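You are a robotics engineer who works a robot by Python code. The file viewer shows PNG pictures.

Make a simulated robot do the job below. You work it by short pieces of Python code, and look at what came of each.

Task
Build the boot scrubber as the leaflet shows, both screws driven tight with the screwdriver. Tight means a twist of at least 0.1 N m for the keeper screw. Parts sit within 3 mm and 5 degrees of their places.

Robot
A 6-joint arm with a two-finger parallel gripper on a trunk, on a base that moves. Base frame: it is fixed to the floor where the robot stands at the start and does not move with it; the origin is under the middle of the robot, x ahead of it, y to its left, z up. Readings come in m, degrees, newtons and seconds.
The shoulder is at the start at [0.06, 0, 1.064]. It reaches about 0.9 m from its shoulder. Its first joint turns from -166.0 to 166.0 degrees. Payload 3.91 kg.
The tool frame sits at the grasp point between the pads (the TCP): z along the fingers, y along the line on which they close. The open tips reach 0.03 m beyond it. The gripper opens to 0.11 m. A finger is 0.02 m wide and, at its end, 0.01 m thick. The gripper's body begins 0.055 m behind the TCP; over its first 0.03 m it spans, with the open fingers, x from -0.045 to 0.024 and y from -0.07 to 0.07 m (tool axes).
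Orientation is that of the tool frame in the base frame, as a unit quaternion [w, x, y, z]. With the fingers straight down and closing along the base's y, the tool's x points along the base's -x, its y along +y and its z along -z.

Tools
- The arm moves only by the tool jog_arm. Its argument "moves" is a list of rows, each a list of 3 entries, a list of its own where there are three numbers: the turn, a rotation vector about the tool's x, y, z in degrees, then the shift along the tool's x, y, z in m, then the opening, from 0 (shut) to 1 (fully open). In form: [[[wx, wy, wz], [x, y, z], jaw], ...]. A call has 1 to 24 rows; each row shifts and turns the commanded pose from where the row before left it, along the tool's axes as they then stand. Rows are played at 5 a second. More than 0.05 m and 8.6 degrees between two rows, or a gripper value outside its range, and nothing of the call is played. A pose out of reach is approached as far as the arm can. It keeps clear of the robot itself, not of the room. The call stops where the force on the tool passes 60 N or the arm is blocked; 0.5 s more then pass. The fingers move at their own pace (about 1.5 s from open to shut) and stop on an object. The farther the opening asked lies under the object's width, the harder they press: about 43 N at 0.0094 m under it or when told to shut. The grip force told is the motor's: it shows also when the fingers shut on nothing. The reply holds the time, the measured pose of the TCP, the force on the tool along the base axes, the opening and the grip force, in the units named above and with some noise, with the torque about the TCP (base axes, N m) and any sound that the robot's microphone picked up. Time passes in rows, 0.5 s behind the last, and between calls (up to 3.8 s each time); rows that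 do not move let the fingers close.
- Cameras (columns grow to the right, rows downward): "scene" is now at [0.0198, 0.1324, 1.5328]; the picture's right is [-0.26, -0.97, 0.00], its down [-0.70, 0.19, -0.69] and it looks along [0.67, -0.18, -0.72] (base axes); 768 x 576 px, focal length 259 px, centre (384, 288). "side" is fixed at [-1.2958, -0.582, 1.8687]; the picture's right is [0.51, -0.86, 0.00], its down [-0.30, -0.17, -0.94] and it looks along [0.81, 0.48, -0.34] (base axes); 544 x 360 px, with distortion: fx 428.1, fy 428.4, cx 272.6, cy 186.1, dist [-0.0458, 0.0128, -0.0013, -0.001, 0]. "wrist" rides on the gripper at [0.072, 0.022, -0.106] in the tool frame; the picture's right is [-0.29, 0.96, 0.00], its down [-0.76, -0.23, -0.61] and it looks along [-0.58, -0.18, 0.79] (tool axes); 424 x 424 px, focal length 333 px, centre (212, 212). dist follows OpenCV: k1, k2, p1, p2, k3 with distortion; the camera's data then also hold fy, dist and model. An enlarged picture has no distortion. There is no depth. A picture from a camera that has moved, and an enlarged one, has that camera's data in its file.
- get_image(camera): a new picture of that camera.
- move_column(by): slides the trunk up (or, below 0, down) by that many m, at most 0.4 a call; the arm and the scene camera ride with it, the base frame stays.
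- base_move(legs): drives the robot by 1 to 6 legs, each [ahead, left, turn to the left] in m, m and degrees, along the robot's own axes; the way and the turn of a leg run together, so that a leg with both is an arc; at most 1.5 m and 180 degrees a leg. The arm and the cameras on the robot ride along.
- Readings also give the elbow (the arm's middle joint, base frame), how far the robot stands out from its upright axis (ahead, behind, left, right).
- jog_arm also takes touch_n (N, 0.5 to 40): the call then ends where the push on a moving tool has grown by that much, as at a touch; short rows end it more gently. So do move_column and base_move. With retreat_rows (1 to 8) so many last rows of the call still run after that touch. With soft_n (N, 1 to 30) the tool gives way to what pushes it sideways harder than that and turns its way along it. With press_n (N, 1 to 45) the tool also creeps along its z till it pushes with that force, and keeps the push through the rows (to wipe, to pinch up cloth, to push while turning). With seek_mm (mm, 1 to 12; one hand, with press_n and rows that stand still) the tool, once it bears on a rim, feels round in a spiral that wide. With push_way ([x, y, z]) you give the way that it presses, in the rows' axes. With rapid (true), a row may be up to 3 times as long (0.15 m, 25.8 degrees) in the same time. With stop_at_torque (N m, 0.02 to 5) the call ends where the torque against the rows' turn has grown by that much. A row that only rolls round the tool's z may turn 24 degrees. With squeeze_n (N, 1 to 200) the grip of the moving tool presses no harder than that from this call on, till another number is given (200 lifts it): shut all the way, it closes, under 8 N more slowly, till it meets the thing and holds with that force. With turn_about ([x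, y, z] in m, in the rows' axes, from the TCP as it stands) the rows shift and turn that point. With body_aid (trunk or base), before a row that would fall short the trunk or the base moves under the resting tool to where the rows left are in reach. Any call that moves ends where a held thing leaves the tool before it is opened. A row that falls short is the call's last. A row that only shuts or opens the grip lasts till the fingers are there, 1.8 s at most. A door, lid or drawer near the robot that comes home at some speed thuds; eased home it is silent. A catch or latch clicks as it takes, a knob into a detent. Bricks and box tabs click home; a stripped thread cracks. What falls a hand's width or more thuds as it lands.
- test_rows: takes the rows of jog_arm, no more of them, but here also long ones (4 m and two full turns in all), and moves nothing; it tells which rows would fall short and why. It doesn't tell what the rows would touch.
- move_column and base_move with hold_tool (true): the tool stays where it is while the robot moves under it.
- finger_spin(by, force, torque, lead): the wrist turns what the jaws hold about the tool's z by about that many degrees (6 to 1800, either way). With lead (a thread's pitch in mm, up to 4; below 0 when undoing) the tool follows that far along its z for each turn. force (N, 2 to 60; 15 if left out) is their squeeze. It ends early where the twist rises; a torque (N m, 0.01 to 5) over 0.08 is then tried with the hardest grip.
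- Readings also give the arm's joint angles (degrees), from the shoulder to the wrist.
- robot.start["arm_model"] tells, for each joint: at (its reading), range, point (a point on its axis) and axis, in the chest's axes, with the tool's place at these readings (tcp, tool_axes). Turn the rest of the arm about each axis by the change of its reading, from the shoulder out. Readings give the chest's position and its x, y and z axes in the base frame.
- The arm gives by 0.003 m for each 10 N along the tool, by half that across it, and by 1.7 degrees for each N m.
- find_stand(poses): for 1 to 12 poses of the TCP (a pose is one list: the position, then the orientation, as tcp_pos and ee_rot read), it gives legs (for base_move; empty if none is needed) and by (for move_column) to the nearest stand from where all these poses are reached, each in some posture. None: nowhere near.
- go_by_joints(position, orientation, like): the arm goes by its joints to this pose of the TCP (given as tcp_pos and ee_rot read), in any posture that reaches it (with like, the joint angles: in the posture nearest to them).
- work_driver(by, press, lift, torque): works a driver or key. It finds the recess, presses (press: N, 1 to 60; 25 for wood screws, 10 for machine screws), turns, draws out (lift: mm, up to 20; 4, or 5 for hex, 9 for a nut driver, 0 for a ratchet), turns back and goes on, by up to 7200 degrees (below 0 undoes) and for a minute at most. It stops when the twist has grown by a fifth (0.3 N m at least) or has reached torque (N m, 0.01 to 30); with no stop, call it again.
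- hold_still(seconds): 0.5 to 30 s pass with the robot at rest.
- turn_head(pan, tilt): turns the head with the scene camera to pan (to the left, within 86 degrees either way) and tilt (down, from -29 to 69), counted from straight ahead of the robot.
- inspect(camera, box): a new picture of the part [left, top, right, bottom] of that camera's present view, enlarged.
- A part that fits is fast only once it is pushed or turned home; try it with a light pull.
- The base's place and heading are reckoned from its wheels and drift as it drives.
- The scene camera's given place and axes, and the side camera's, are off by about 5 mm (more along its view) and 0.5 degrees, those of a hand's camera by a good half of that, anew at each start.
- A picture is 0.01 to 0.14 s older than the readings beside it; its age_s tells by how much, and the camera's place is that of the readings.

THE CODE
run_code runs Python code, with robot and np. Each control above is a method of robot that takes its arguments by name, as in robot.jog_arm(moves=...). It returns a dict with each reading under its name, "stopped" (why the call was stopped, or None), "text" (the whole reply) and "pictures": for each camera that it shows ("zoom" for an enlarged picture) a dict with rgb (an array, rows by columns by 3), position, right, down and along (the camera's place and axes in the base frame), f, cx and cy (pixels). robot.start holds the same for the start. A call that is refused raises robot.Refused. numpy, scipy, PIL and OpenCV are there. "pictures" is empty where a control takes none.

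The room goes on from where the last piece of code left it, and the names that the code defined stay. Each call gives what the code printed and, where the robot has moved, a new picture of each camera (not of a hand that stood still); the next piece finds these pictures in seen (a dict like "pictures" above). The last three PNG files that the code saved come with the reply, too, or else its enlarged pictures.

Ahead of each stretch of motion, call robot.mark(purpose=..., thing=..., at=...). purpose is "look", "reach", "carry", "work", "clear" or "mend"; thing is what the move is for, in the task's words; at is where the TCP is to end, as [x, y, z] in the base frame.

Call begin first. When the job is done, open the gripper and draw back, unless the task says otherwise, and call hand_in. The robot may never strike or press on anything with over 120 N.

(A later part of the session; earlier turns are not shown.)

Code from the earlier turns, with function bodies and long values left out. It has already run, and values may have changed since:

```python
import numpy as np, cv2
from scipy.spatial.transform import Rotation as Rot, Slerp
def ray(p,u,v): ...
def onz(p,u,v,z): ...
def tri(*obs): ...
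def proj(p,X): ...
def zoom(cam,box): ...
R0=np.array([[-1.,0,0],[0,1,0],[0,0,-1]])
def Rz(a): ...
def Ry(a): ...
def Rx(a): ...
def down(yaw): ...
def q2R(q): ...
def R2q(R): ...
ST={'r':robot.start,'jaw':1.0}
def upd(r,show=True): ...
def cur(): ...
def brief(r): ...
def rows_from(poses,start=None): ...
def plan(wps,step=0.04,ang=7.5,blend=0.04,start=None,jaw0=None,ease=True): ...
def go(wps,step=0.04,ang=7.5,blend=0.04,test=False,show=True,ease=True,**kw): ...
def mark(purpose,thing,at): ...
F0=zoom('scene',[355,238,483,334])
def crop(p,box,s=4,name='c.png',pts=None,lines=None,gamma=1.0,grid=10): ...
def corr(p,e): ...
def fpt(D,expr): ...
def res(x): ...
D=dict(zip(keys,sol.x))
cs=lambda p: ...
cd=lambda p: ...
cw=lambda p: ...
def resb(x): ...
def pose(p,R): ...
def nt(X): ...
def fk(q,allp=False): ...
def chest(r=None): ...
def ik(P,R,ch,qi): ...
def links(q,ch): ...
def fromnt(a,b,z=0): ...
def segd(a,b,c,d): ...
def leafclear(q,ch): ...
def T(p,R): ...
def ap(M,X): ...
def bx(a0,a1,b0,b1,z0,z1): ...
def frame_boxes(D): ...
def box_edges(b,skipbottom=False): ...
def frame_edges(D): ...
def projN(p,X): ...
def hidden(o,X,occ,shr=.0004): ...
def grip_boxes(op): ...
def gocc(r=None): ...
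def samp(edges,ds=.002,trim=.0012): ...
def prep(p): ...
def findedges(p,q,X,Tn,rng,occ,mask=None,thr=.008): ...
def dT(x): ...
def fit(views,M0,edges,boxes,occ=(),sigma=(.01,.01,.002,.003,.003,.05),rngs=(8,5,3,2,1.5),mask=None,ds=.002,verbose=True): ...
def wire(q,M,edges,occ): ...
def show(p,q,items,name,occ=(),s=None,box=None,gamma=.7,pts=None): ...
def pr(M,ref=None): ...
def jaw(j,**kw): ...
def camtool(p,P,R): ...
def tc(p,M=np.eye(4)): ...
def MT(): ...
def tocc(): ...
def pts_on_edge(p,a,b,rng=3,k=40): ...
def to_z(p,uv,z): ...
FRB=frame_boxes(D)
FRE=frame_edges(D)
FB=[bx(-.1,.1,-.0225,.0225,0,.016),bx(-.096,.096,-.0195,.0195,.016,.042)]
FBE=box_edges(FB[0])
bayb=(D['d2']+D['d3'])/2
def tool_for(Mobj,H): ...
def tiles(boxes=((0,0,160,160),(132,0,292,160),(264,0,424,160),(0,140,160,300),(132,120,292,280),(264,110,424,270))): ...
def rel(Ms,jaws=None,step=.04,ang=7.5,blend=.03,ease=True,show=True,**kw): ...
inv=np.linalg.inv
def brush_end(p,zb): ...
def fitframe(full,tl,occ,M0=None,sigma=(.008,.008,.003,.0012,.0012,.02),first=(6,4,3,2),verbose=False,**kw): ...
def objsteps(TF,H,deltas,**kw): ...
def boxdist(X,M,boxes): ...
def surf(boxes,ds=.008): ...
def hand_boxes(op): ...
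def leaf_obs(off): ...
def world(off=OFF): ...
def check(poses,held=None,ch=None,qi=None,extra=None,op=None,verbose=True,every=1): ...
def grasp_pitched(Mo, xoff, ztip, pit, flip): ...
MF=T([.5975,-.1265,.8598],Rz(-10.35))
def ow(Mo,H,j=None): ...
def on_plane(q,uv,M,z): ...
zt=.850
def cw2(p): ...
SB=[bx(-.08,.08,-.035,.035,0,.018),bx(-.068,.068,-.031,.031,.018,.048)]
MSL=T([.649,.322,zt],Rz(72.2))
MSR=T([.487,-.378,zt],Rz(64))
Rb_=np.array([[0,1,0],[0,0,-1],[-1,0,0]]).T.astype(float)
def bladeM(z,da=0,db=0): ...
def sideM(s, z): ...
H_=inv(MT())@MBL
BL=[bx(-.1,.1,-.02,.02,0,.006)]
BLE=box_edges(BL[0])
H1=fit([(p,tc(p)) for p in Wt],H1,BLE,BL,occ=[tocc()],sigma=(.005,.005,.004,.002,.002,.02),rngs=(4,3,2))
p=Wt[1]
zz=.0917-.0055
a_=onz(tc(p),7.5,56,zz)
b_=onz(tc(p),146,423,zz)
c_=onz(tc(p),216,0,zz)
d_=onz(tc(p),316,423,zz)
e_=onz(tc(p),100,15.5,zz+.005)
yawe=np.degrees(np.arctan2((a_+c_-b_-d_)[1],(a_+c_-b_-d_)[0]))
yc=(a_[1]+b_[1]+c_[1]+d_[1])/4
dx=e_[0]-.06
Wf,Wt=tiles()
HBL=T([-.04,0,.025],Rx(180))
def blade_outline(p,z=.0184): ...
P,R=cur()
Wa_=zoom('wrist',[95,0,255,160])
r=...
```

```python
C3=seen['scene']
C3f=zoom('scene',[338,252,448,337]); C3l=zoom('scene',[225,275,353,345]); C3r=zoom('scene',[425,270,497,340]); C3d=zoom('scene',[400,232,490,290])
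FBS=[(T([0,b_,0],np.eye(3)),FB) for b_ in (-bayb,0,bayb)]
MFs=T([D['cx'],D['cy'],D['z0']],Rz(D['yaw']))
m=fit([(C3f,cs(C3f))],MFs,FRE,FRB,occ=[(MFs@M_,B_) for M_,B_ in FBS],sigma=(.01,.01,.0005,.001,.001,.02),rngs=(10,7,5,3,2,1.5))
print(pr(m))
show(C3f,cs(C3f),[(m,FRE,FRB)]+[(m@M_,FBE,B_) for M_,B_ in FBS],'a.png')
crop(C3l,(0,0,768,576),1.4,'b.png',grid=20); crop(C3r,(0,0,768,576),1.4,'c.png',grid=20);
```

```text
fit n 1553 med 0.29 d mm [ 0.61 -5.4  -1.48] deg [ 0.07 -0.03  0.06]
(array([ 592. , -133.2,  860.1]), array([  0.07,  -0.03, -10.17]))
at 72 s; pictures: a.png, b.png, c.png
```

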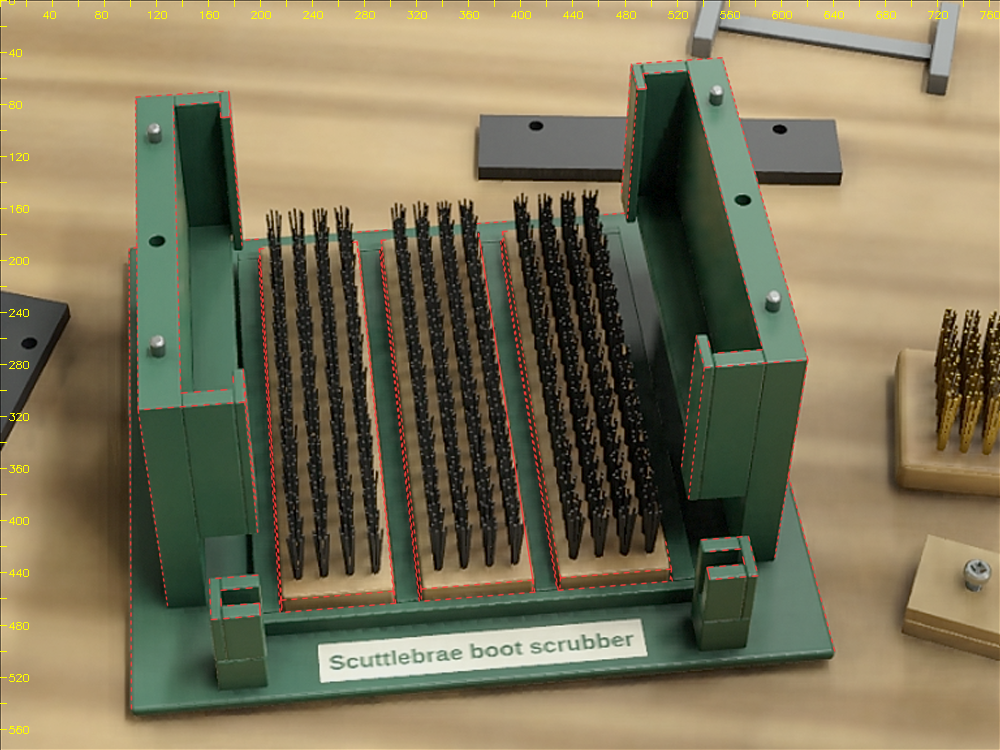

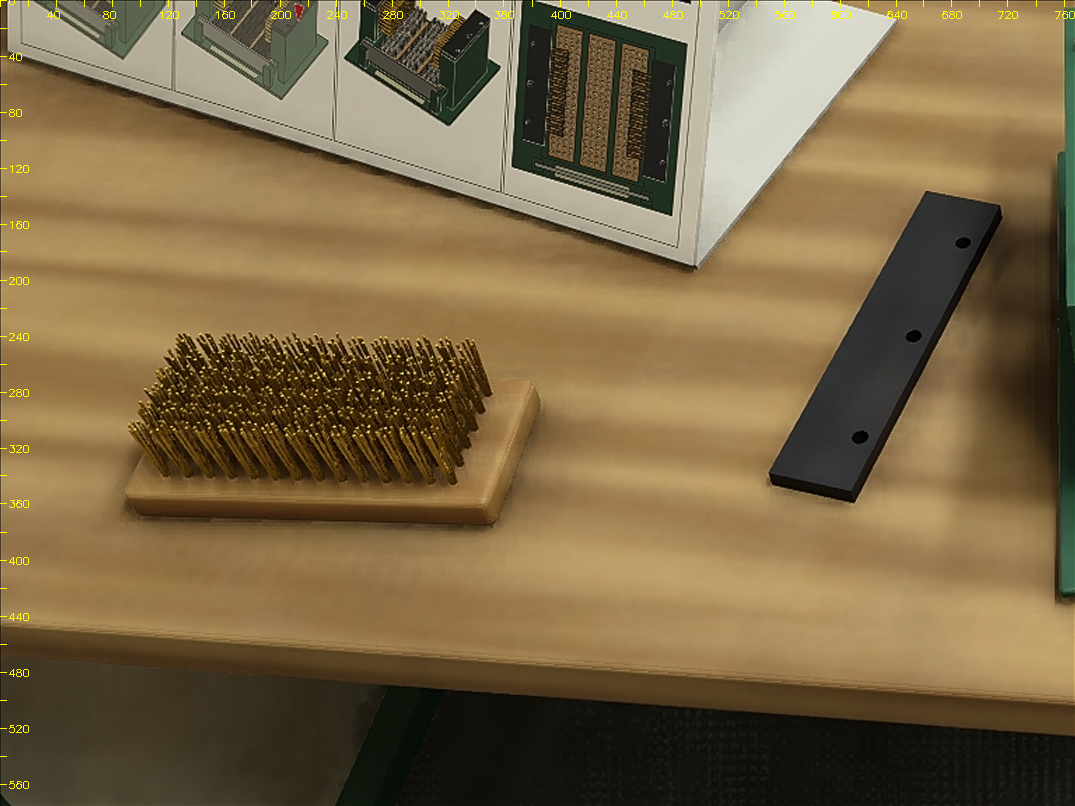

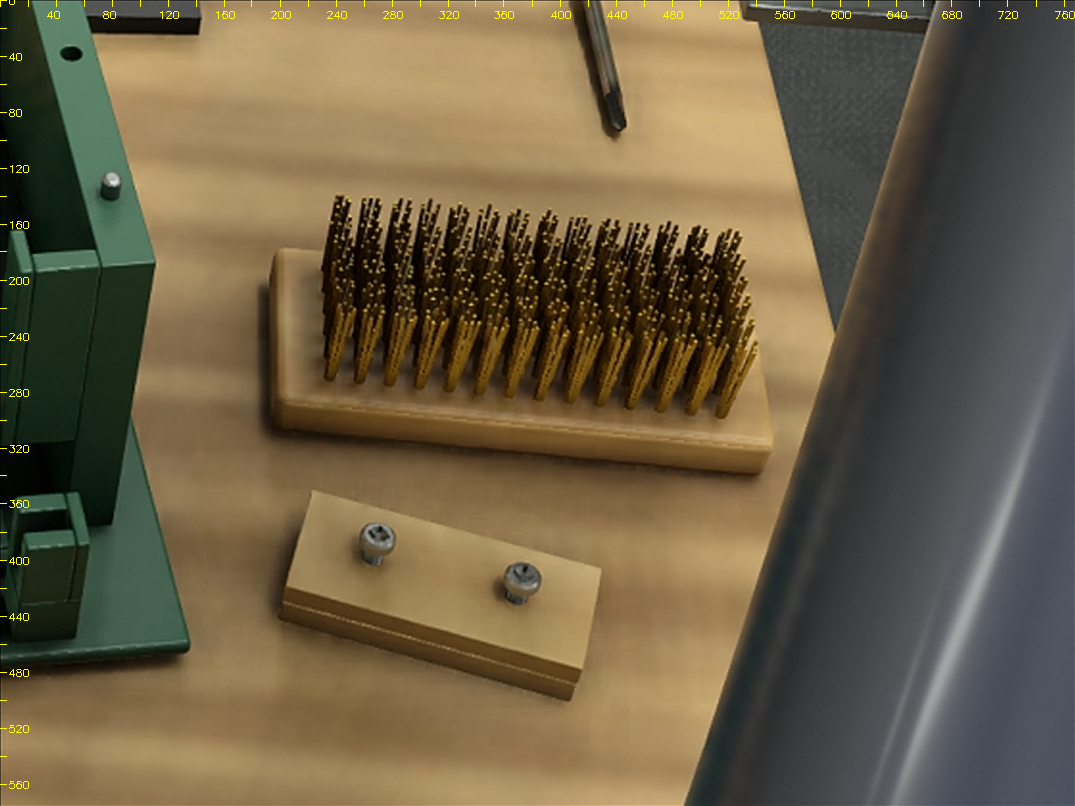

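```python
MF=T([.594,-.133,.8598],Rz(-10.2)); OFF=np.array([.002,-.005,0])
HBL=T([-.04,-.0006,.0244],Rx(180))
def extra_obs():
    return {'floorbr':(MF,[bx(-.1,.1,-.079,.079,0,.042)]),'sideR':(MSR,SB),'sideL':(MSL,SB),'screws':(T([.45,-.365,zt],Rz(55)),[bx(-.05,.05,-.022,.022,0,.032)])}
MSR=T([.516,-.391,zt],Rz(67.5)); MSL=T([.649,.319,zt],Rz(72.2))
def jpath(qs,ch=None,step=.04,ang=7.5,ease=True):
    ch=ch or chest(); qs=np.array(qs,float); k=len(qs)-1
    from scipy.interpolate import PchipInterpolator
    f=PchipInterpolator(np.arange(k+1),qs) if k>1 else (lambda s_:qs[0]+(qs[1]-qs[0])*s_)
    ss=np.linspace(0,k,150*k+1); F=[fk(f(s_)) for s_ in ss]
    d=[max(np.linalg.norm(F[i+1][0]-F[i][0])/step,np.degrees(Rot.from_matrix(F[i][1].T@F[i+1][1]).magnitude())/ang,np.abs(f(ss[i+1])-f(ss[i])).max()/9) for i in range(len(ss)-1)]
    c=np.r_[0,np.cumsum(d)]; tot=c[-1]; w=np.array([.5]+[1.]*max(1,int(np.ceil(tot-1.3)))+[.55,.25]) if ease else np.ones(int(np.ceil(tot)))
    out=[]
    for s_ in np.interp(np.cumsum(w)/w.sum()*tot,c,ss):
        p,R=fk(f(s_)); out.append((ch[0]+ch[1]@p,ch[1]@R,ST['jaw']))
    return out
ph,Rh=tool_for(MF@bladeM(.085,-.012),HBL)
qh,er=ik(ph,Rh,chest(),[-10,65,0,118,22,-93,91]); print(ph,qh,er)
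qn=np.array(ST['r']['joint angles'])
ps=jpath([qn,qh]); Q=check(ps,held=(HBL,BL),op=.04,extra=extra_obs())
print(np.array([p for p,R,j in ps])[::2])
print(robot.test_rows(moves=rows_from(ps[:24]))['text'])
```

```text
[ 0.4497 -0.0664  0.9649] [-13.0936  70.4643   0.     118.2316  23.1949 -98.1016  93.3619] 2.4579579552984097e-13
rows 22 ik err max 0.0 J min [-13.  53.   0.  53.   1. -98.  74.] max [ 37.  70.   0. 118.  23.  73.  93.] end [-13.  70.   0. 118.  23. -98.  93.] maxstep 9.0
   {('hand', 'table'): (0.0005, 12), ('hand', 'frame'): (-0.0079, 8), ('hand', 'floorbr'): (-0.021, 16), ('hand', 'sideR'): (0.0152, 6), ('wrist', 'frame'): (-0.0438, 10), ('wrist', 'floorbr'): (0.0103, 13), ('fore', 'frame'): (0.0221, 10), ('held', 'table'): (0.0068, 12), ('held', 'frame'): (-0.0079, 7), ('held', 'floorbr'): (-0.021, 10), ('held', 'sideR'): (-0.0087, 11), ('held', 'screws'): (0.0482, 12)}
[[ 0.4729 -0.4479  1.0635]
 [ 0.5202 -0.4108  1.0155]
 [ 0.5584 -0.3657  0.9732]
 [ 0.5836 -0.3178  0.9395]
 [ 0.5953 -0.2704  0.9148]
 [ 0.594  -0.2257  0.8994]
 [ 0.581  -0.1853  0.8936]
 [ 0.5578 -0.1497  0.8977]
 [ 0.5264 -0.1184  0.9119]
 [ 0.4884 -0.0903  0.9358]
 [ 0.4553 -0.0697  0.9605]]
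every row is in reach
at 72 s; pictures: scene, wrist, side
```

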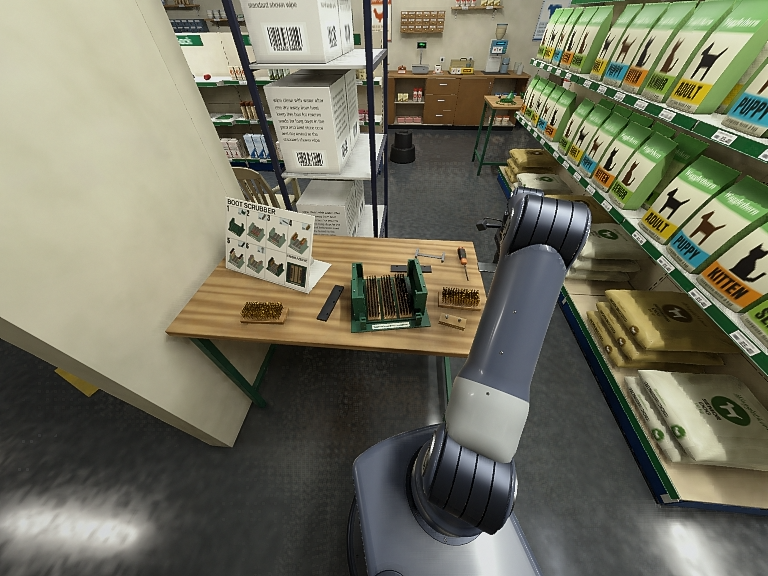

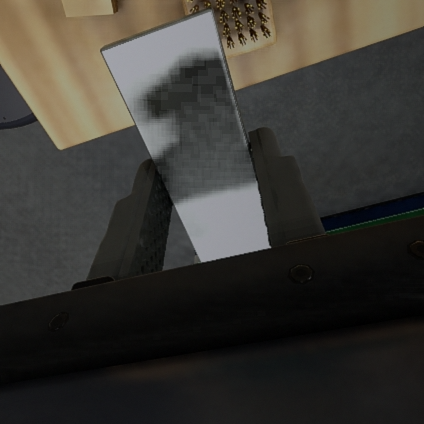

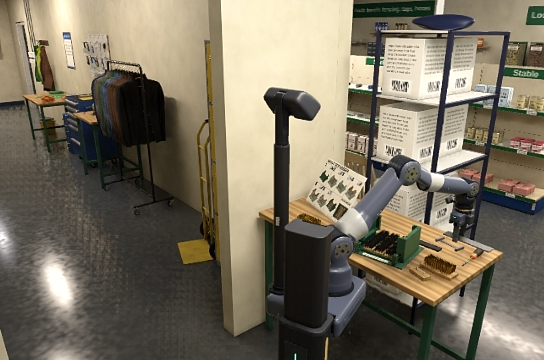

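```python
def inplane(p,pit,roll,ch=None,dyaw=0):
    ch=ch or chest(); sh=ch[0]+ch[1]@np.array([.06,0,0]); az=np.degrees(np.arctan2(p[1]-sh[1],p[0]-sh[0]))
    R=Rz(az+dyaw)@Ry(-pit)@R0@Rz(roll)
    best=None
    for j6 in (60,-60):
        q,er=ik(p,R,ch,[-az,40,0,100,0,j6,roll]); c=er+abs(q[4])
        if best is None or c<best[0]: best=(c,q)
    return best[1]
v=[inplane([.44,-.36,1.075],22,78),inplane([.43,-.26,1.06],45,83),inplane([.43,-.16,1.025],68,88,dyaw=-3)]
print(np.round(v))
ps=jpath([qn]+v+[qh]); Q=check(ps,held=(HBL,BL),op=.04,extra=extra_obs()); print(Q.round(0))
print(robot.test_rows(moves=rows_from(ps[:24]))['text'])
```

```text
[[ 32.  32.   0.  89.  -0.  36.  78.]
 [ 22.  25.   0. 116.   1.  -6.  82.]
 [  7.  41.   0. 129.   6. -58.  87.]]
rows 22 ik err max 0.0 J min [-13.  25.   0.  56.  -0. -98.  74.] max [ 38.  70.   0. 129.  23.  73.  93.] end [-13.  70.   0. 118.  23. -98.  93.] maxstep 9.0
   {('hand', 'frame'): (0.0449, 21), ('hand', 'floorbr'): (0.04, 21), ('held', 'frame'): (0.0369, 21)}
[[ 38.  50.   0.  56.   0.  73.  74.   0.]
 [ 37.  44.   0.  64.   0.  64.  75.   0.]
 [ 35.  40.   0.  73.  -0.  56.  76.   0.]
 [ 34.  36.   0.  81.  -0.  47.  77.   0.]
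 [ 32.  33.   0.  88.  -0.  38.  78.   0.]
 [ 30.  31.   0.  94.  -0.  30.  79.   0.]
 [ 28.  28.   0. 101.   0.  21.  80.   0.]
 [ 26.  27.   0. 106.   0.  13.  80.   0.]
 [ 24.  26.   0. 111.   1.   4.  81.   0.]
 [ 22.  25.   0. 115.   1.  -5.  82.   0.]
 [ 20.  26.   0. 118.   2. -13.  83.   0.]
 [ 18.  28.   0. 121.   2. -22.  83.   0.]
 [ 15.  30.   0. 124.   3. -31.  84.   0.]
 [ 13.  33.   0. 126.   4. -39.  85.   0.]
 [ 10.  36.   0. 128.   5. -48.  86.   0.]
 [  8.  40.   0. 129.   6. -57.  87.   0.]
 [  4.  44.   0. 129.   8. -65.  88.   0.]
 [  0.  50.   0. 128.  10. -74.  89.   0.]
 [ -4.  56.   0. 126.  14. -83.  90.   0.]
 [ -9.  64.   0. 122.  19. -91.  92.   0.]
 [-12.  68.   0. 120.  22. -96.  93.   0.]
 [-13.  70.   0. 118.  23. -98.  93.   0.]]
every row is in reach
at 72 s; pictures: scene, wrist, side
```

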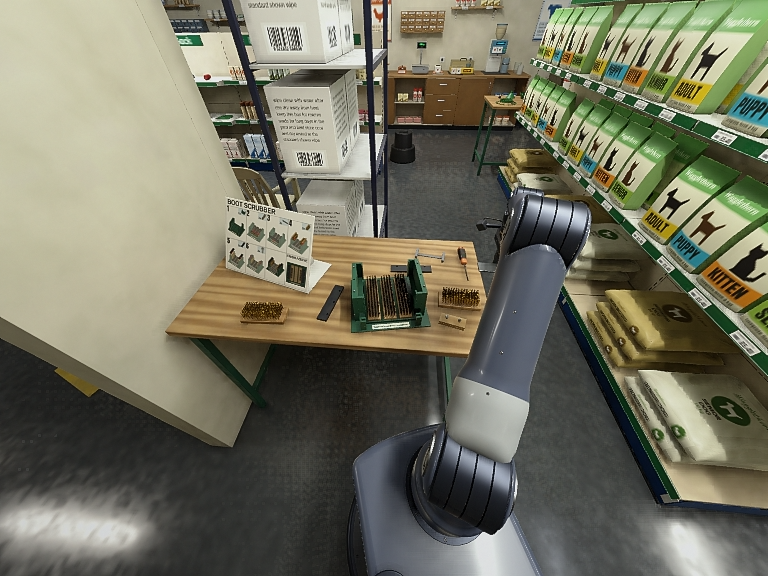

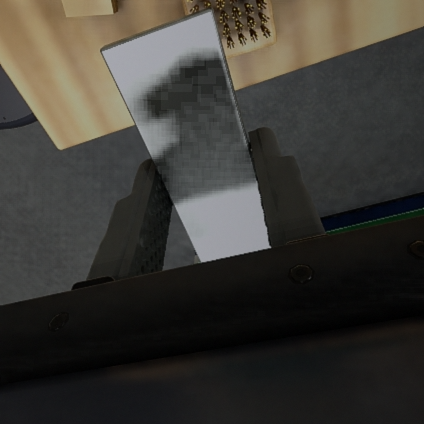

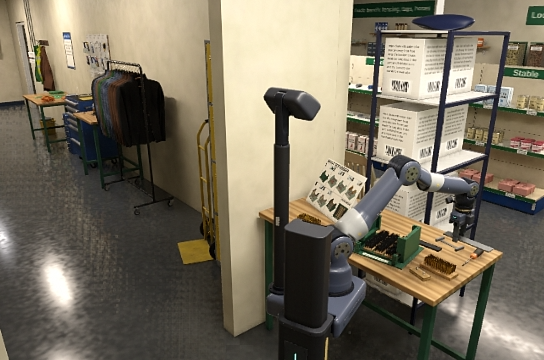

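```python
def play(ps,**kw):
    rows=rows_from(ps)
    for i in range(0,len(rows),24):
        r=robot.jog_arm(moves=rows[i:i+24],**kw); ST['jaw']=rows[min(i+23,len(rows)-1)][2]; upd(r)
        if r['stopped']: break
    return r
r=play(ps)
Wf,Wt=tiles(); T_=inv(MT())@MF
def focc(T_): return [(T_@M_,B_) for M_,B_ in FBS]
occ=[tocc(),(HBL,BL)]+focc(T_)
TF=fitframe(Wf,Wt,occ,verbose=True,sigma=(.008,.008,.005,.006,.006,.02),first=(10,7,5,3,2))
print('frame in base',pr(MT()@TF),'blade in frame',pr(HBL@T([0,0,.003],Rb_.T),TF))
show(Wf,tc(Wf),[(TF,FRE,FRB),(HBL,BLE,BL)]+[(TF@M_,FBE,B_) for M_,B_ in FBS],'a.png',occ=[tocc()],gamma=.6)
Wa_=zoom('wrist',[95,0,255,160]); blade_outline(Wa_); crop(Wa_,(0,0,424,424),2.3,'b.png',gamma=.6,grid=20);
```

```text
t 77.3 tcp [0.4496, -0.0675, 0.9634] rpy [  89.9    0.1 -100.1] F [-0.6, 0.1, -4.1] T [0.16, 0.06, 0.02] open 0.0396 grip 43.2 stopped None
   J [-12.2, 70.7, 0.0, 118.3, 22.2, -98.3, 93.5] base [-0.0586, -0.0805, -0.4] chest z 1.1429
   > joints allow a turn about the tool's z of: [70.0, -260.0]
fit n 110 med 0.24 d mm [ 0.01 -2.04 -0.04] deg [-0.09 -0.14 -0.12]
fit n 108 med 0.12 d mm [ 0.41  0.23 -0.36] deg [ 0.07 -0.18  0.05]
frame in base (array([ 594.1, -134.9,  859.4]), array([  0.07,  -0.18, -10.27])) blade in frame (array([-132.3,    0.7,  103.7]), array([0.04, 0.3 , 0.17]))
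L [ 0.0575 -0.0214  0.0189] [ 0.0184 -0.0212  0.0189] 0.14 R [0.0561 0.0195 0.0234] [0.0183 0.0197 0.0234] 0.05 N [ 0.0598 -0.0175  0.0234] [0.06   0.0166 0.0234] 0.03
at 77 s; pictures: scene, wrist, side, a.png, b.png
```

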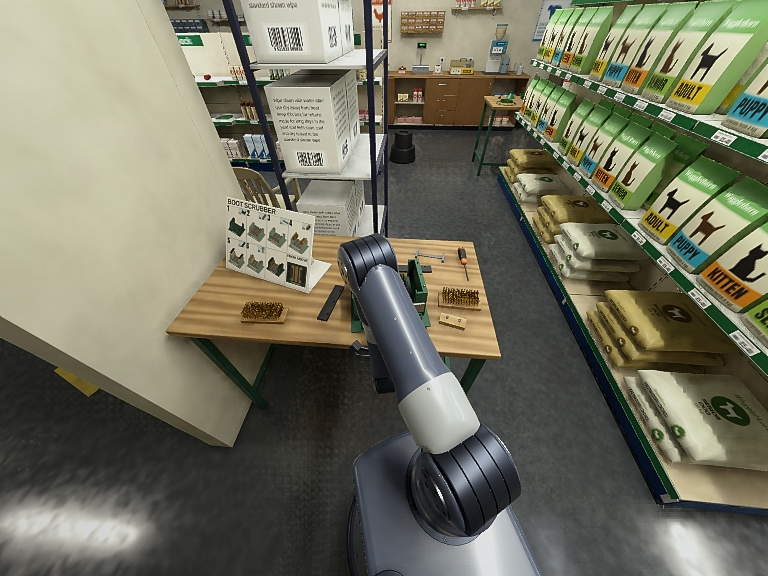

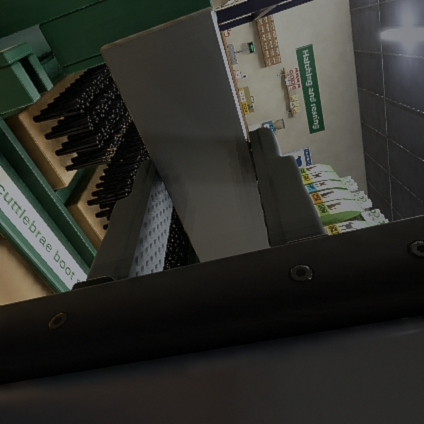

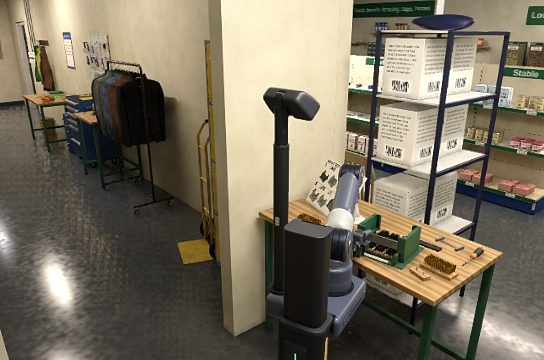

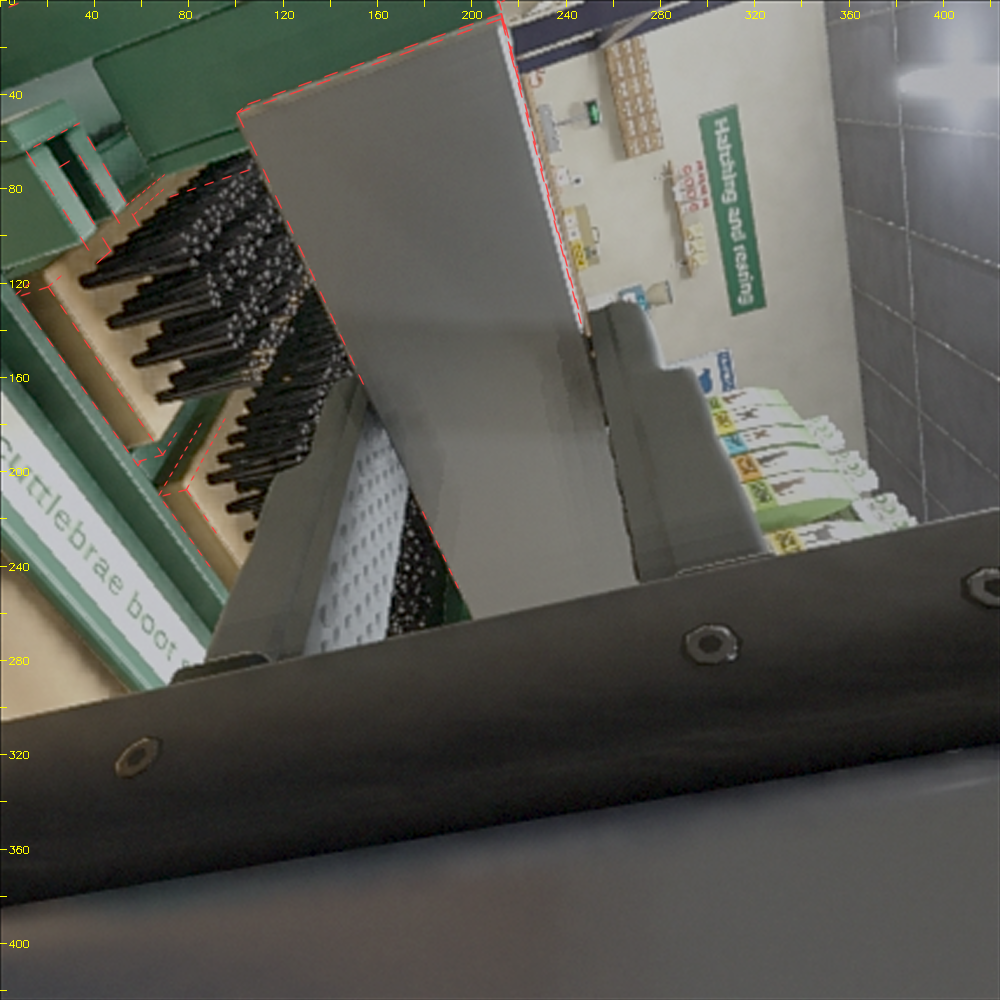

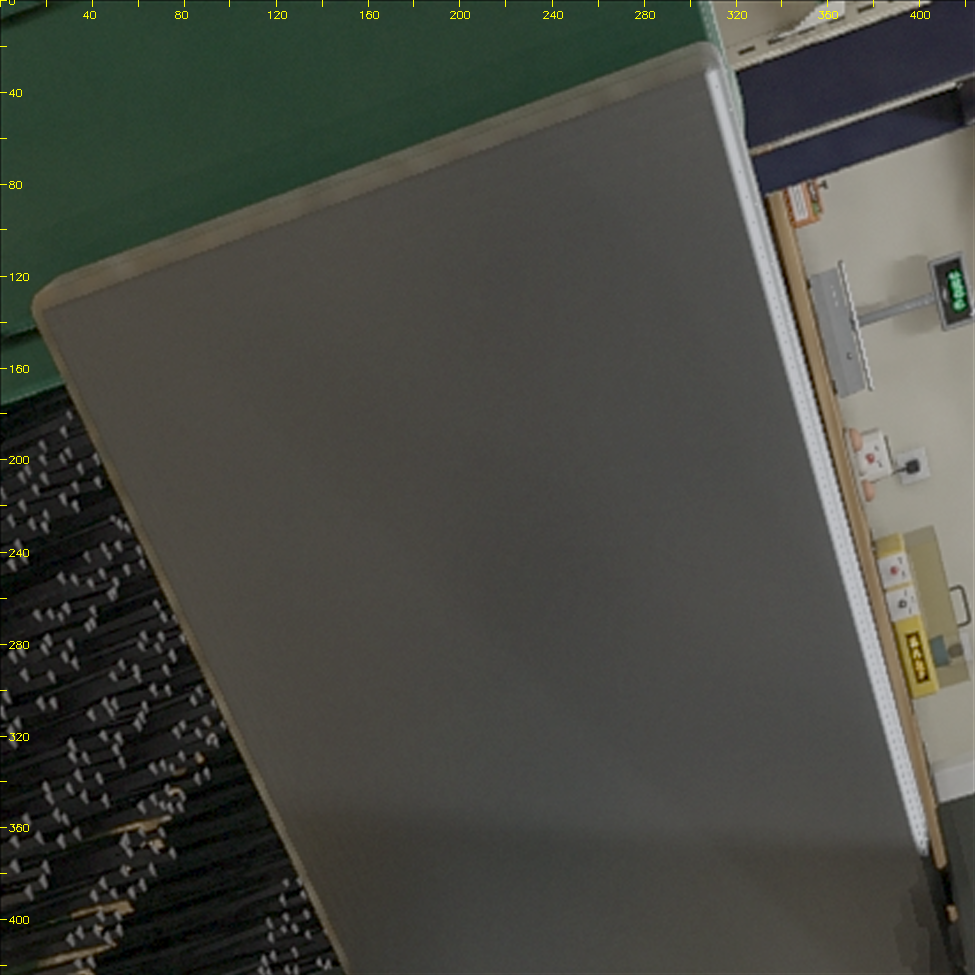

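```python
MF0=T([D['cx'],D['cy'],D['z0']],Rz(D['yaw']))
m0=fit([(F0,cs(F0))],MF0,FRE,FRB,sigma=(.003,.003,.003,.002,.002,.005),rngs=(3,2,1.5))
lab=[]
for a_,b_ in [((280,484.3),(505,469)),((283,512.5),(513,495.5)),((273,488),(276,509)),((513.3,471),(519,491))]:
    e_=pts_on_edge(F0,a_,b_,2.5,40); lab.append([on_plane(cs(F0),x,m0,0.0002) for x in e_[:2]])
print(np.array(lab))
for nm,u,v,z in [('rimtop',400,456,.0088),('rimbot',400,467.5,0),('basefront',400,513,0)]: print(nm,on_plane(cs(F0),(u,v),m0,z))
Wp=zoom('wrist',[0,20,130,150]); Zs=zoom('side',[352,215,442,275]); Zc=zoom('scene',[390,290,454,338])
show(Wp,tc(Wp),[(TF,FRE,FRB),(HBL,BLE,BL)],'a.png',occ=[tocc()],gamma=.55)
crop(Zs,(0,0,544,358),2.2,'b.png',gamma=.6,grid=20);crop(Zc,(0,0,768,576),1.4,'c.png',gamma=.6,grid=20);
```

```text
fit n 1923 med 0.35 d mm [ 1.55 -0.14 -1.43] deg [ 0.1  -0.06  0.08]
[[[-0.1118  0.0612  0.0002]
  [-0.1118 -0.0612  0.0002]]

 [[-0.13    0.0621  0.0002]
  [-0.1301 -0.0612  0.0002]]

 [[-0.1134  0.0652  0.0002]
  [-0.1272  0.0653  0.0002]]

 [[-0.1141 -0.0652  0.0002]
  [-0.1275 -0.0652  0.0002]]]
rimtop [-0.1049 -0.0043  0.0088]
rimbot [-0.106 -0.005  0.   ]
basefront [-0.1357  0.0006  0.    ]
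at 77 s; pictures: a.png, b.png, c.png
```

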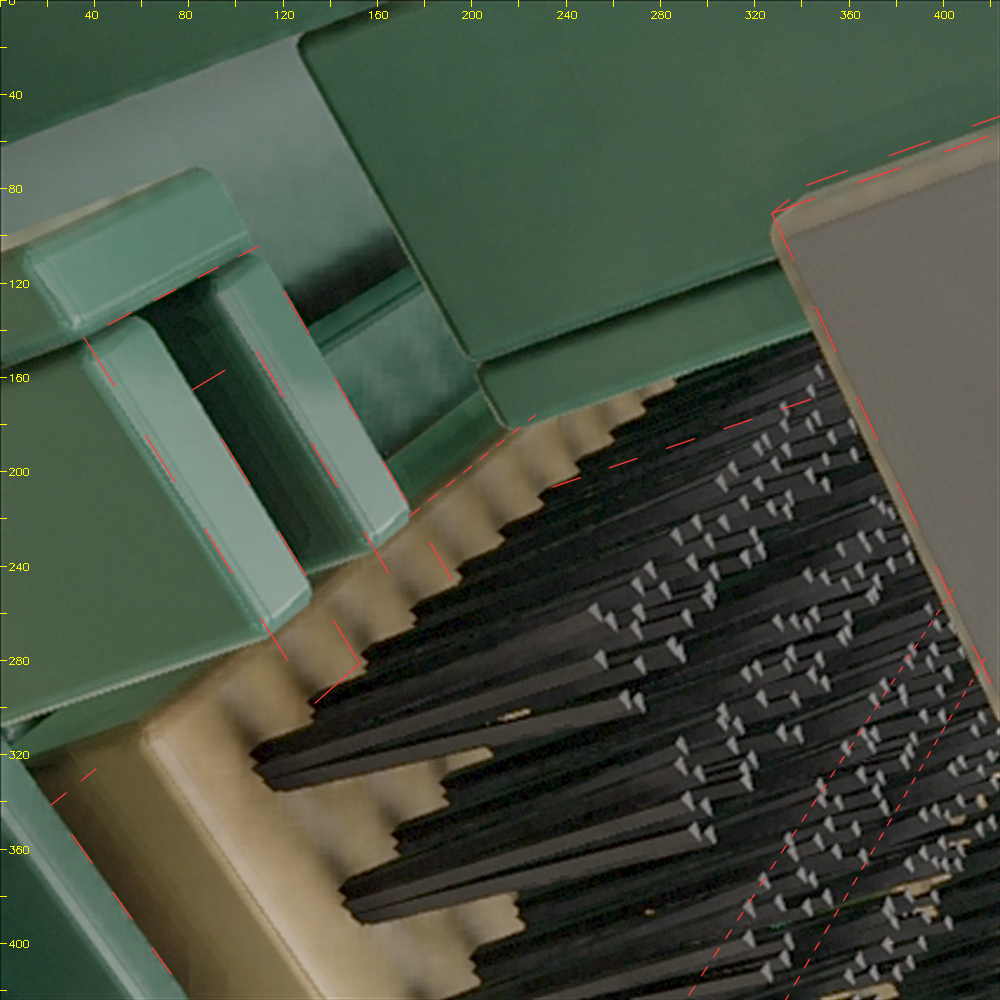

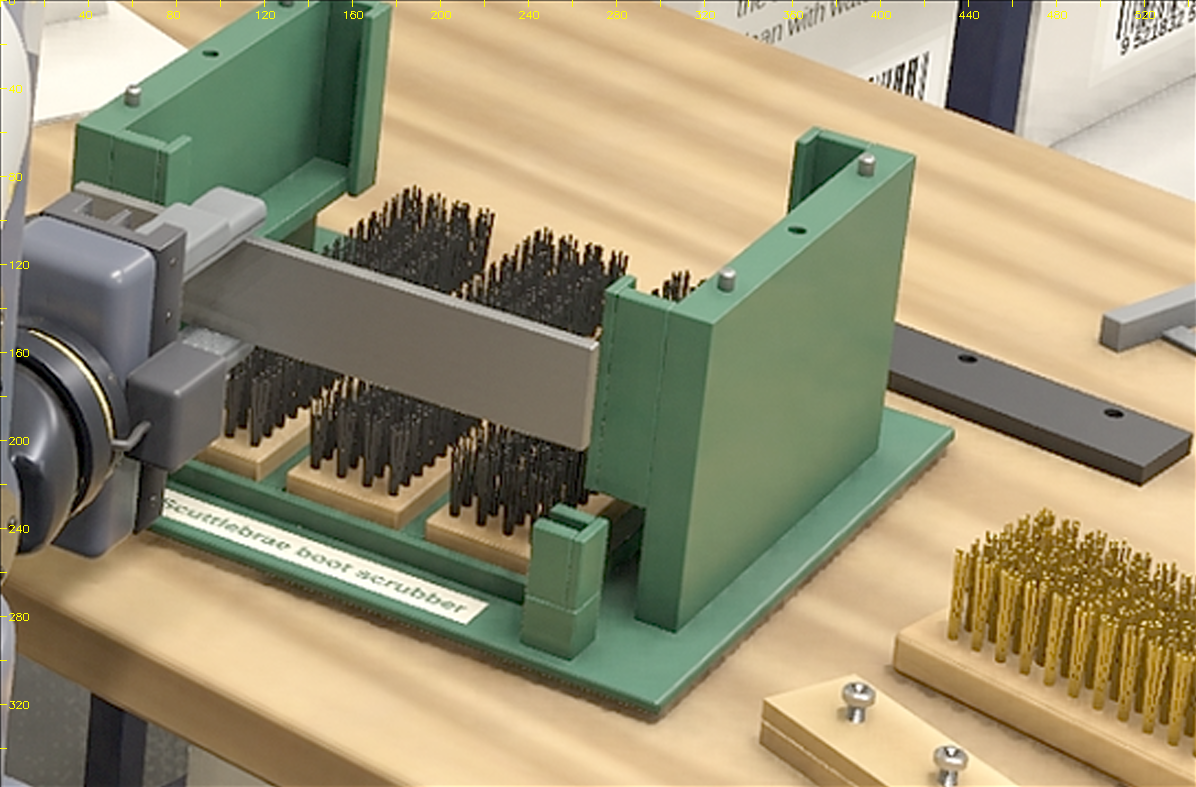

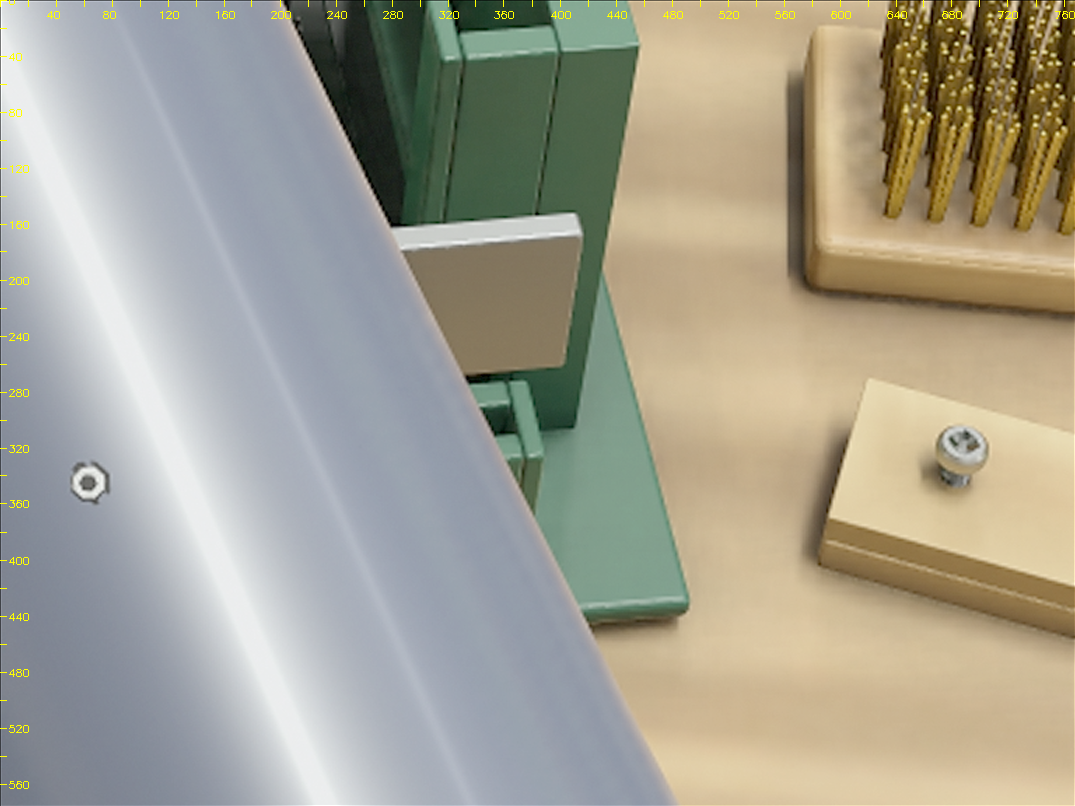

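```python
def frame_edges2(D):
    g=type('o',(),D); Ed=frame_edges(D)
    def e(a,b): Ed.append((np.array(a,float),np.array(b,float)))
    e([-.1118,.0652,.0002],[-.1118,-.0652,.0002]); e([-.130,.0652,.0002],[-.130,-.0652,.0002])
    for s in (1,-1):
        e([-.1118,s*.0652,.0002],[-.130,s*.0652,.0002])
        e([g.pa-g.pw,s*g.pb1,0],[g.pa-g.pw,s*g.pb1,g.ph]); e([g.pa-g.pw,s*g.pb3,0],[g.pa-g.pw,s*g.pb3,g.ph]); e([g.pa+g.pw,s*g.pb3,0],[g.pa+g.pw,s*g.pb3,g.ph])
        e([-g.Wl,s*g.Wi,g.Hc],[-g.Wl,s*g.Li,g.Hc]); e([-g.Wl,s*g.Wi,0],[-g.Wl,s*g.Wi,g.H]); e([-g.Wl,s*g.Ci,g.Hc],[-g.Wl,s*g.Ci,g.H])
        e([-g.Wl,s*g.Wi,0],[-g.Wl,s*g.Wo,0]); e([-g.Wl,s*g.Wo,0],[g.Wl,s*g.Wo,0])
    return Ed
FRE=frame_edges2(D)
FRB=frame_boxes(D)+[bx(D['pa']-D['pw'],D['pa']+D['pw'],s*D['pb1'],s*D['pb3'],0,.02) for s in (1,-1)]
T0=inv(MT())@T([.594,-.131,.8598],Rz(-10.2)); occ=[tocc(),(HBL,BL)]+focc(T0)
TF=fitframe(Wf,Wt+[Wp],occ,M0=T0,verbose=True,sigma=(.008,.008,.005,.004,.004,.02),first=(3,2))
BC=HBL@T([0,0,.003],Rb_.T)
print('frame in base',pr(MT()@TF),'blade in frame',pr(BC,TF))
show(Wp,tc(Wp),[(TF,FRE,FRB),(HBL,BLE,BL)],'a.png',occ=[tocc()]+focc(TF),gamma=.55)
def other_views(Zs,Zc,Mb,edges,boxes,maskc,masks,sig=(.003,.003,.003,.01,.01,.01),extra=(),rngs=(5,3,2,1.5)):
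    gb=inv(TF); out=[]
    for p,q,M0,mk in [(Zs,cd(Zs),MSIDE,masks),(Zc,cs(Zc),MF,maskc)]:
        oc=[(M0@Mb,boxes),(M0@gb,grip_boxes(ST['r']['opening']))]+focc(M0)+[(M0@M_,B_) for M_,B_ in extra]
        m=fit([(p,q)],M0,FRE,FRB,occ=oc,mask=mk,sigma=(.004,.004,.001,.001,.001,.004),rngs=(10,7,5,3,2,1.5) if p is Zc else (4,3,2,1.5))
        mi=inv(m); q2=dict(q); q2['position']=ap(mi,q['position'])
        for k_ in ('right','down','along'): q2[k_]=mi[:3,:3]@q[k_]
        out.append((p,q2))
    return out
MSIDE=T([D['cx']+.002,D['cy']+.0005,D['z0']-.001],Rz(-10.3))
Mb=inv(TF)@HBL
maskc=lambda uv:uv[:,0]>215+uv[:,1]*.485
vw=other_views(Zs,Zc,Mb,BLE,BL,maskc,lambda uv:uv[:,0]>115)
I4=np.eye(4)
show(vw[0][0],vw[0][1],[(I4,FRE,FRB),(Mb,BLE,BL)],'b.png',occ=focc(I4),box=(160,100,340,320),gamma=.6)
show(vw[1][0],vw[1][1],[(I4,FRE,FRB),(Mb,BLE,BL)],'c.png',occ=focc(I4),box=(240,0,520,460),gamma=.6);
```

```text
fit n 259 med 0.38 d mm [-0.01  0.64 -0.01] deg [ 0.04 -0.13  0.11]
fit n 361 med 0.38 d mm [ 0.46  0.18 -0.69] deg [ 0.33 -0.07  0.08]
frame in base (array([ 594.6, -130.3,  859.1]), array([  0.33,  -0.07, -10.01])) blade in frame (array([-132.2,   -2.8,  103.8]), array([-0.23,  0.19, -0.09]))
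fit n 1110 med 0.22 d mm [ 1.49  0.28 -0.1 ] deg [ 0.13  0.01 -0.06]
fit n 272 med 0.32 d mm [-1.35 -0.45 -0.56] deg [ 0.05 -0.01  0.1 ]
at 77 s; pictures: a.png, b.png, c.png
```

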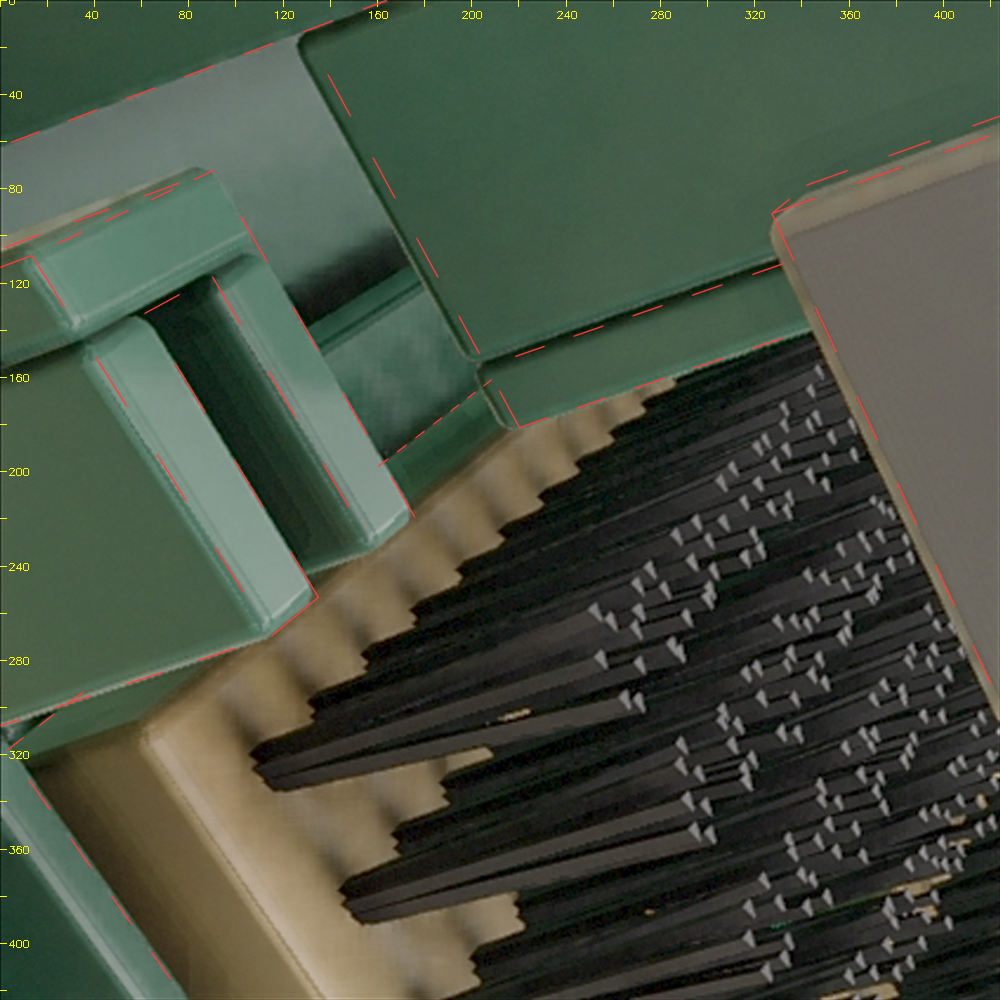

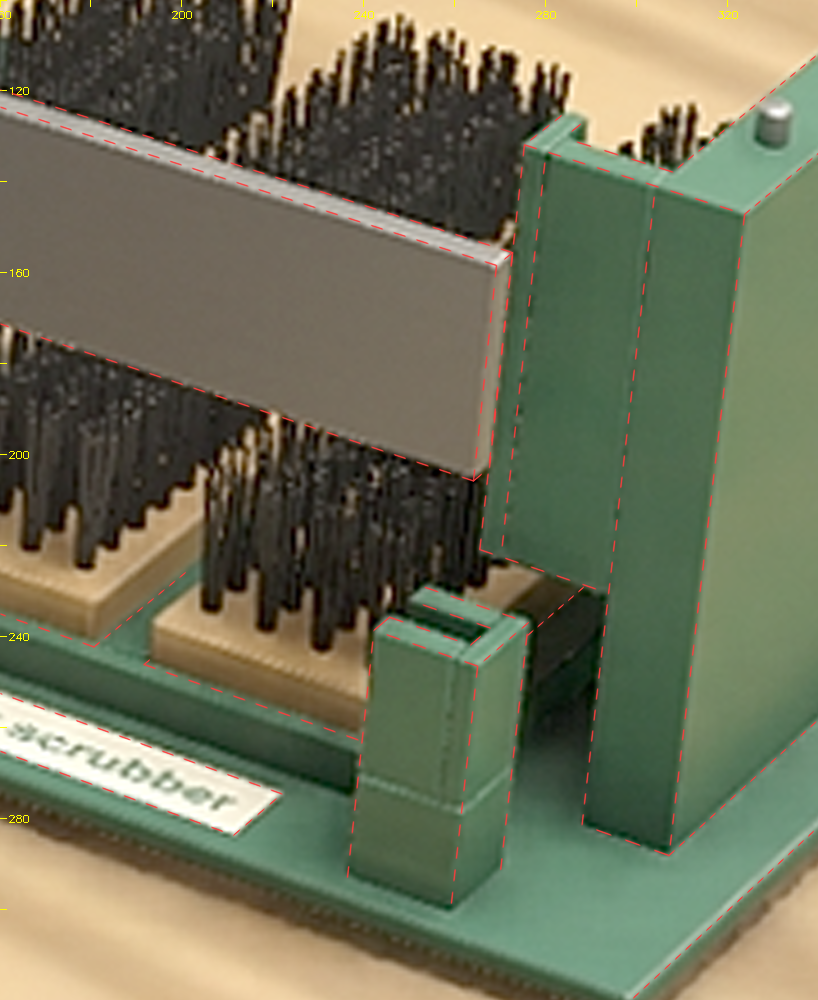

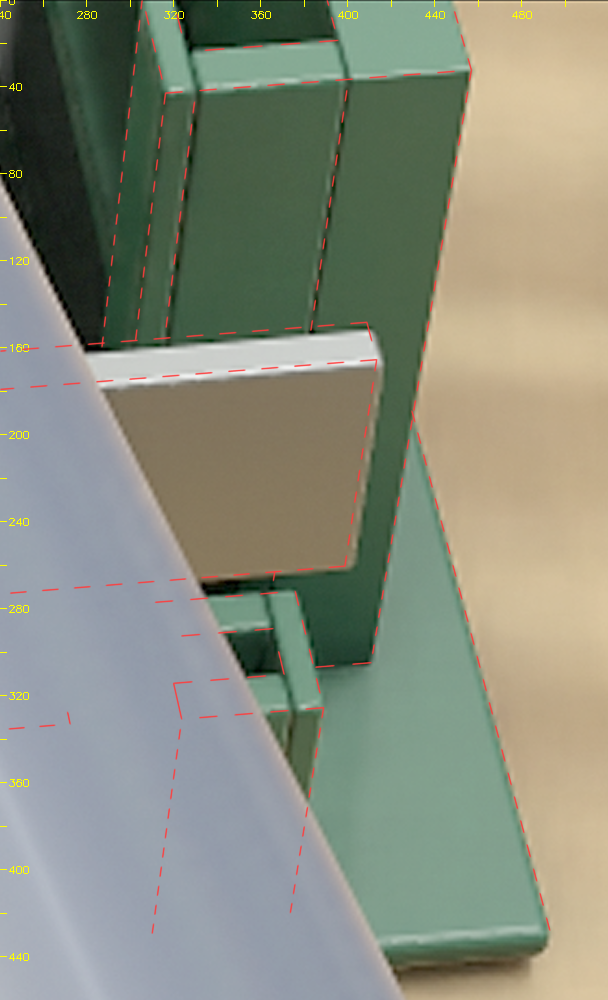

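```python
MF=T([.5943,-.1305,.8595],Rz(-10.1))
def look_blade():
    global Wf,Wt,Wp,TF,Zs,Zc,Mb,vw
    Wf,Wt=tiles(); Wp=zoom('wrist',[40,0,160,120]); Zs=zoom('side',[352,215,442,275]); Zc=zoom('scene',[390,290,454,338])
    T0=inv(MT())@MF; occ=[tocc(),(HBL,BL)]+focc(T0)
    TF=fitframe(Wf,Wt+[Wp],occ,M0=T0,verbose=True,sigma=(.004,.004,.003,.003,.003,.005),first=(5,3,2))
    print('frame in base',pr(MT()@TF),'blade in frame',pr(BC,TF))
    Mb=inv(TF)@HBL
    vw=other_views(Zs,Zc,Mb,BLE,BL,maskc,lambda uv:uv[:,0]>130)
    show(Wp,tc(Wp),[(TF,FRE,FRB),(HBL,BLE,BL)],'a.png',occ=[tocc()]+focc(TF),gamma=.55)
    show(vw[0][0],vw[0][1],[(I4,FRE,FRB),(Mb,BLE,BL)],'b.png',occ=focc(I4),box=(200,160,310,280),gamma=.6)
    show(vw[1][0],vw[1][1],[(I4,FRE,FRB),(Mb,BLE,BL)],'c.png',occ=focc(I4),box=(270,160,450,380),gamma=.6)
Md=T([D['pa']+.0004,.0005,.073],np.eye(3))
M1=TF@T([D['pa']-.002,0,.085],np.eye(3))@inv(BC)
r=rel([M1,TF@Md@inv(BC)],step=.012,blend=.01)
look_blade()
```

```text
t 78.7 tcp [0.4629, -0.0648, 0.9345] rpy [  90.2    0.2 -100.1] F [0.2, 0.1, -2.9] T [0.16, 0.06, -0.02] open 0.0396 grip 42.6 stopped None
   J [-12.1, 75.9, 0.0, 112.9, 22.1, -98.4, 93.6] base [-0.0586, -0.0805, -0.4] chest z 1.1429
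   > joints allow a turn about the tool's z of: [70.0, -260.0]
fit n 244 med 0.29 d mm [-0.07  0.06  0.69] deg [ 0.09 -0.08 -0.25]
fit n 344 med 0.41 d mm [-0.44 -0.71  0.23] deg [-0.06 -0.06 -0.31]
frame in base (array([ 593.7, -131. ,  860.4]), array([ -0.06,  -0.06, -10.66])) blade in frame (array([-118.9,    1.1,   73.5]), array([ 0.3 , -0.15,  0.56]))
fit n 1049 med 0.23 d mm [ 1.39  0.24 -0.07] deg [ 0.13  0.01 -0.06]
fit n 306 med 0.36 d mm [-1.27 -2.92 -0.4 ] deg [ 0.04 -0.01  0.03]
at 79 s; pictures: scene, wrist, side, a.png, b.png, c.png
```

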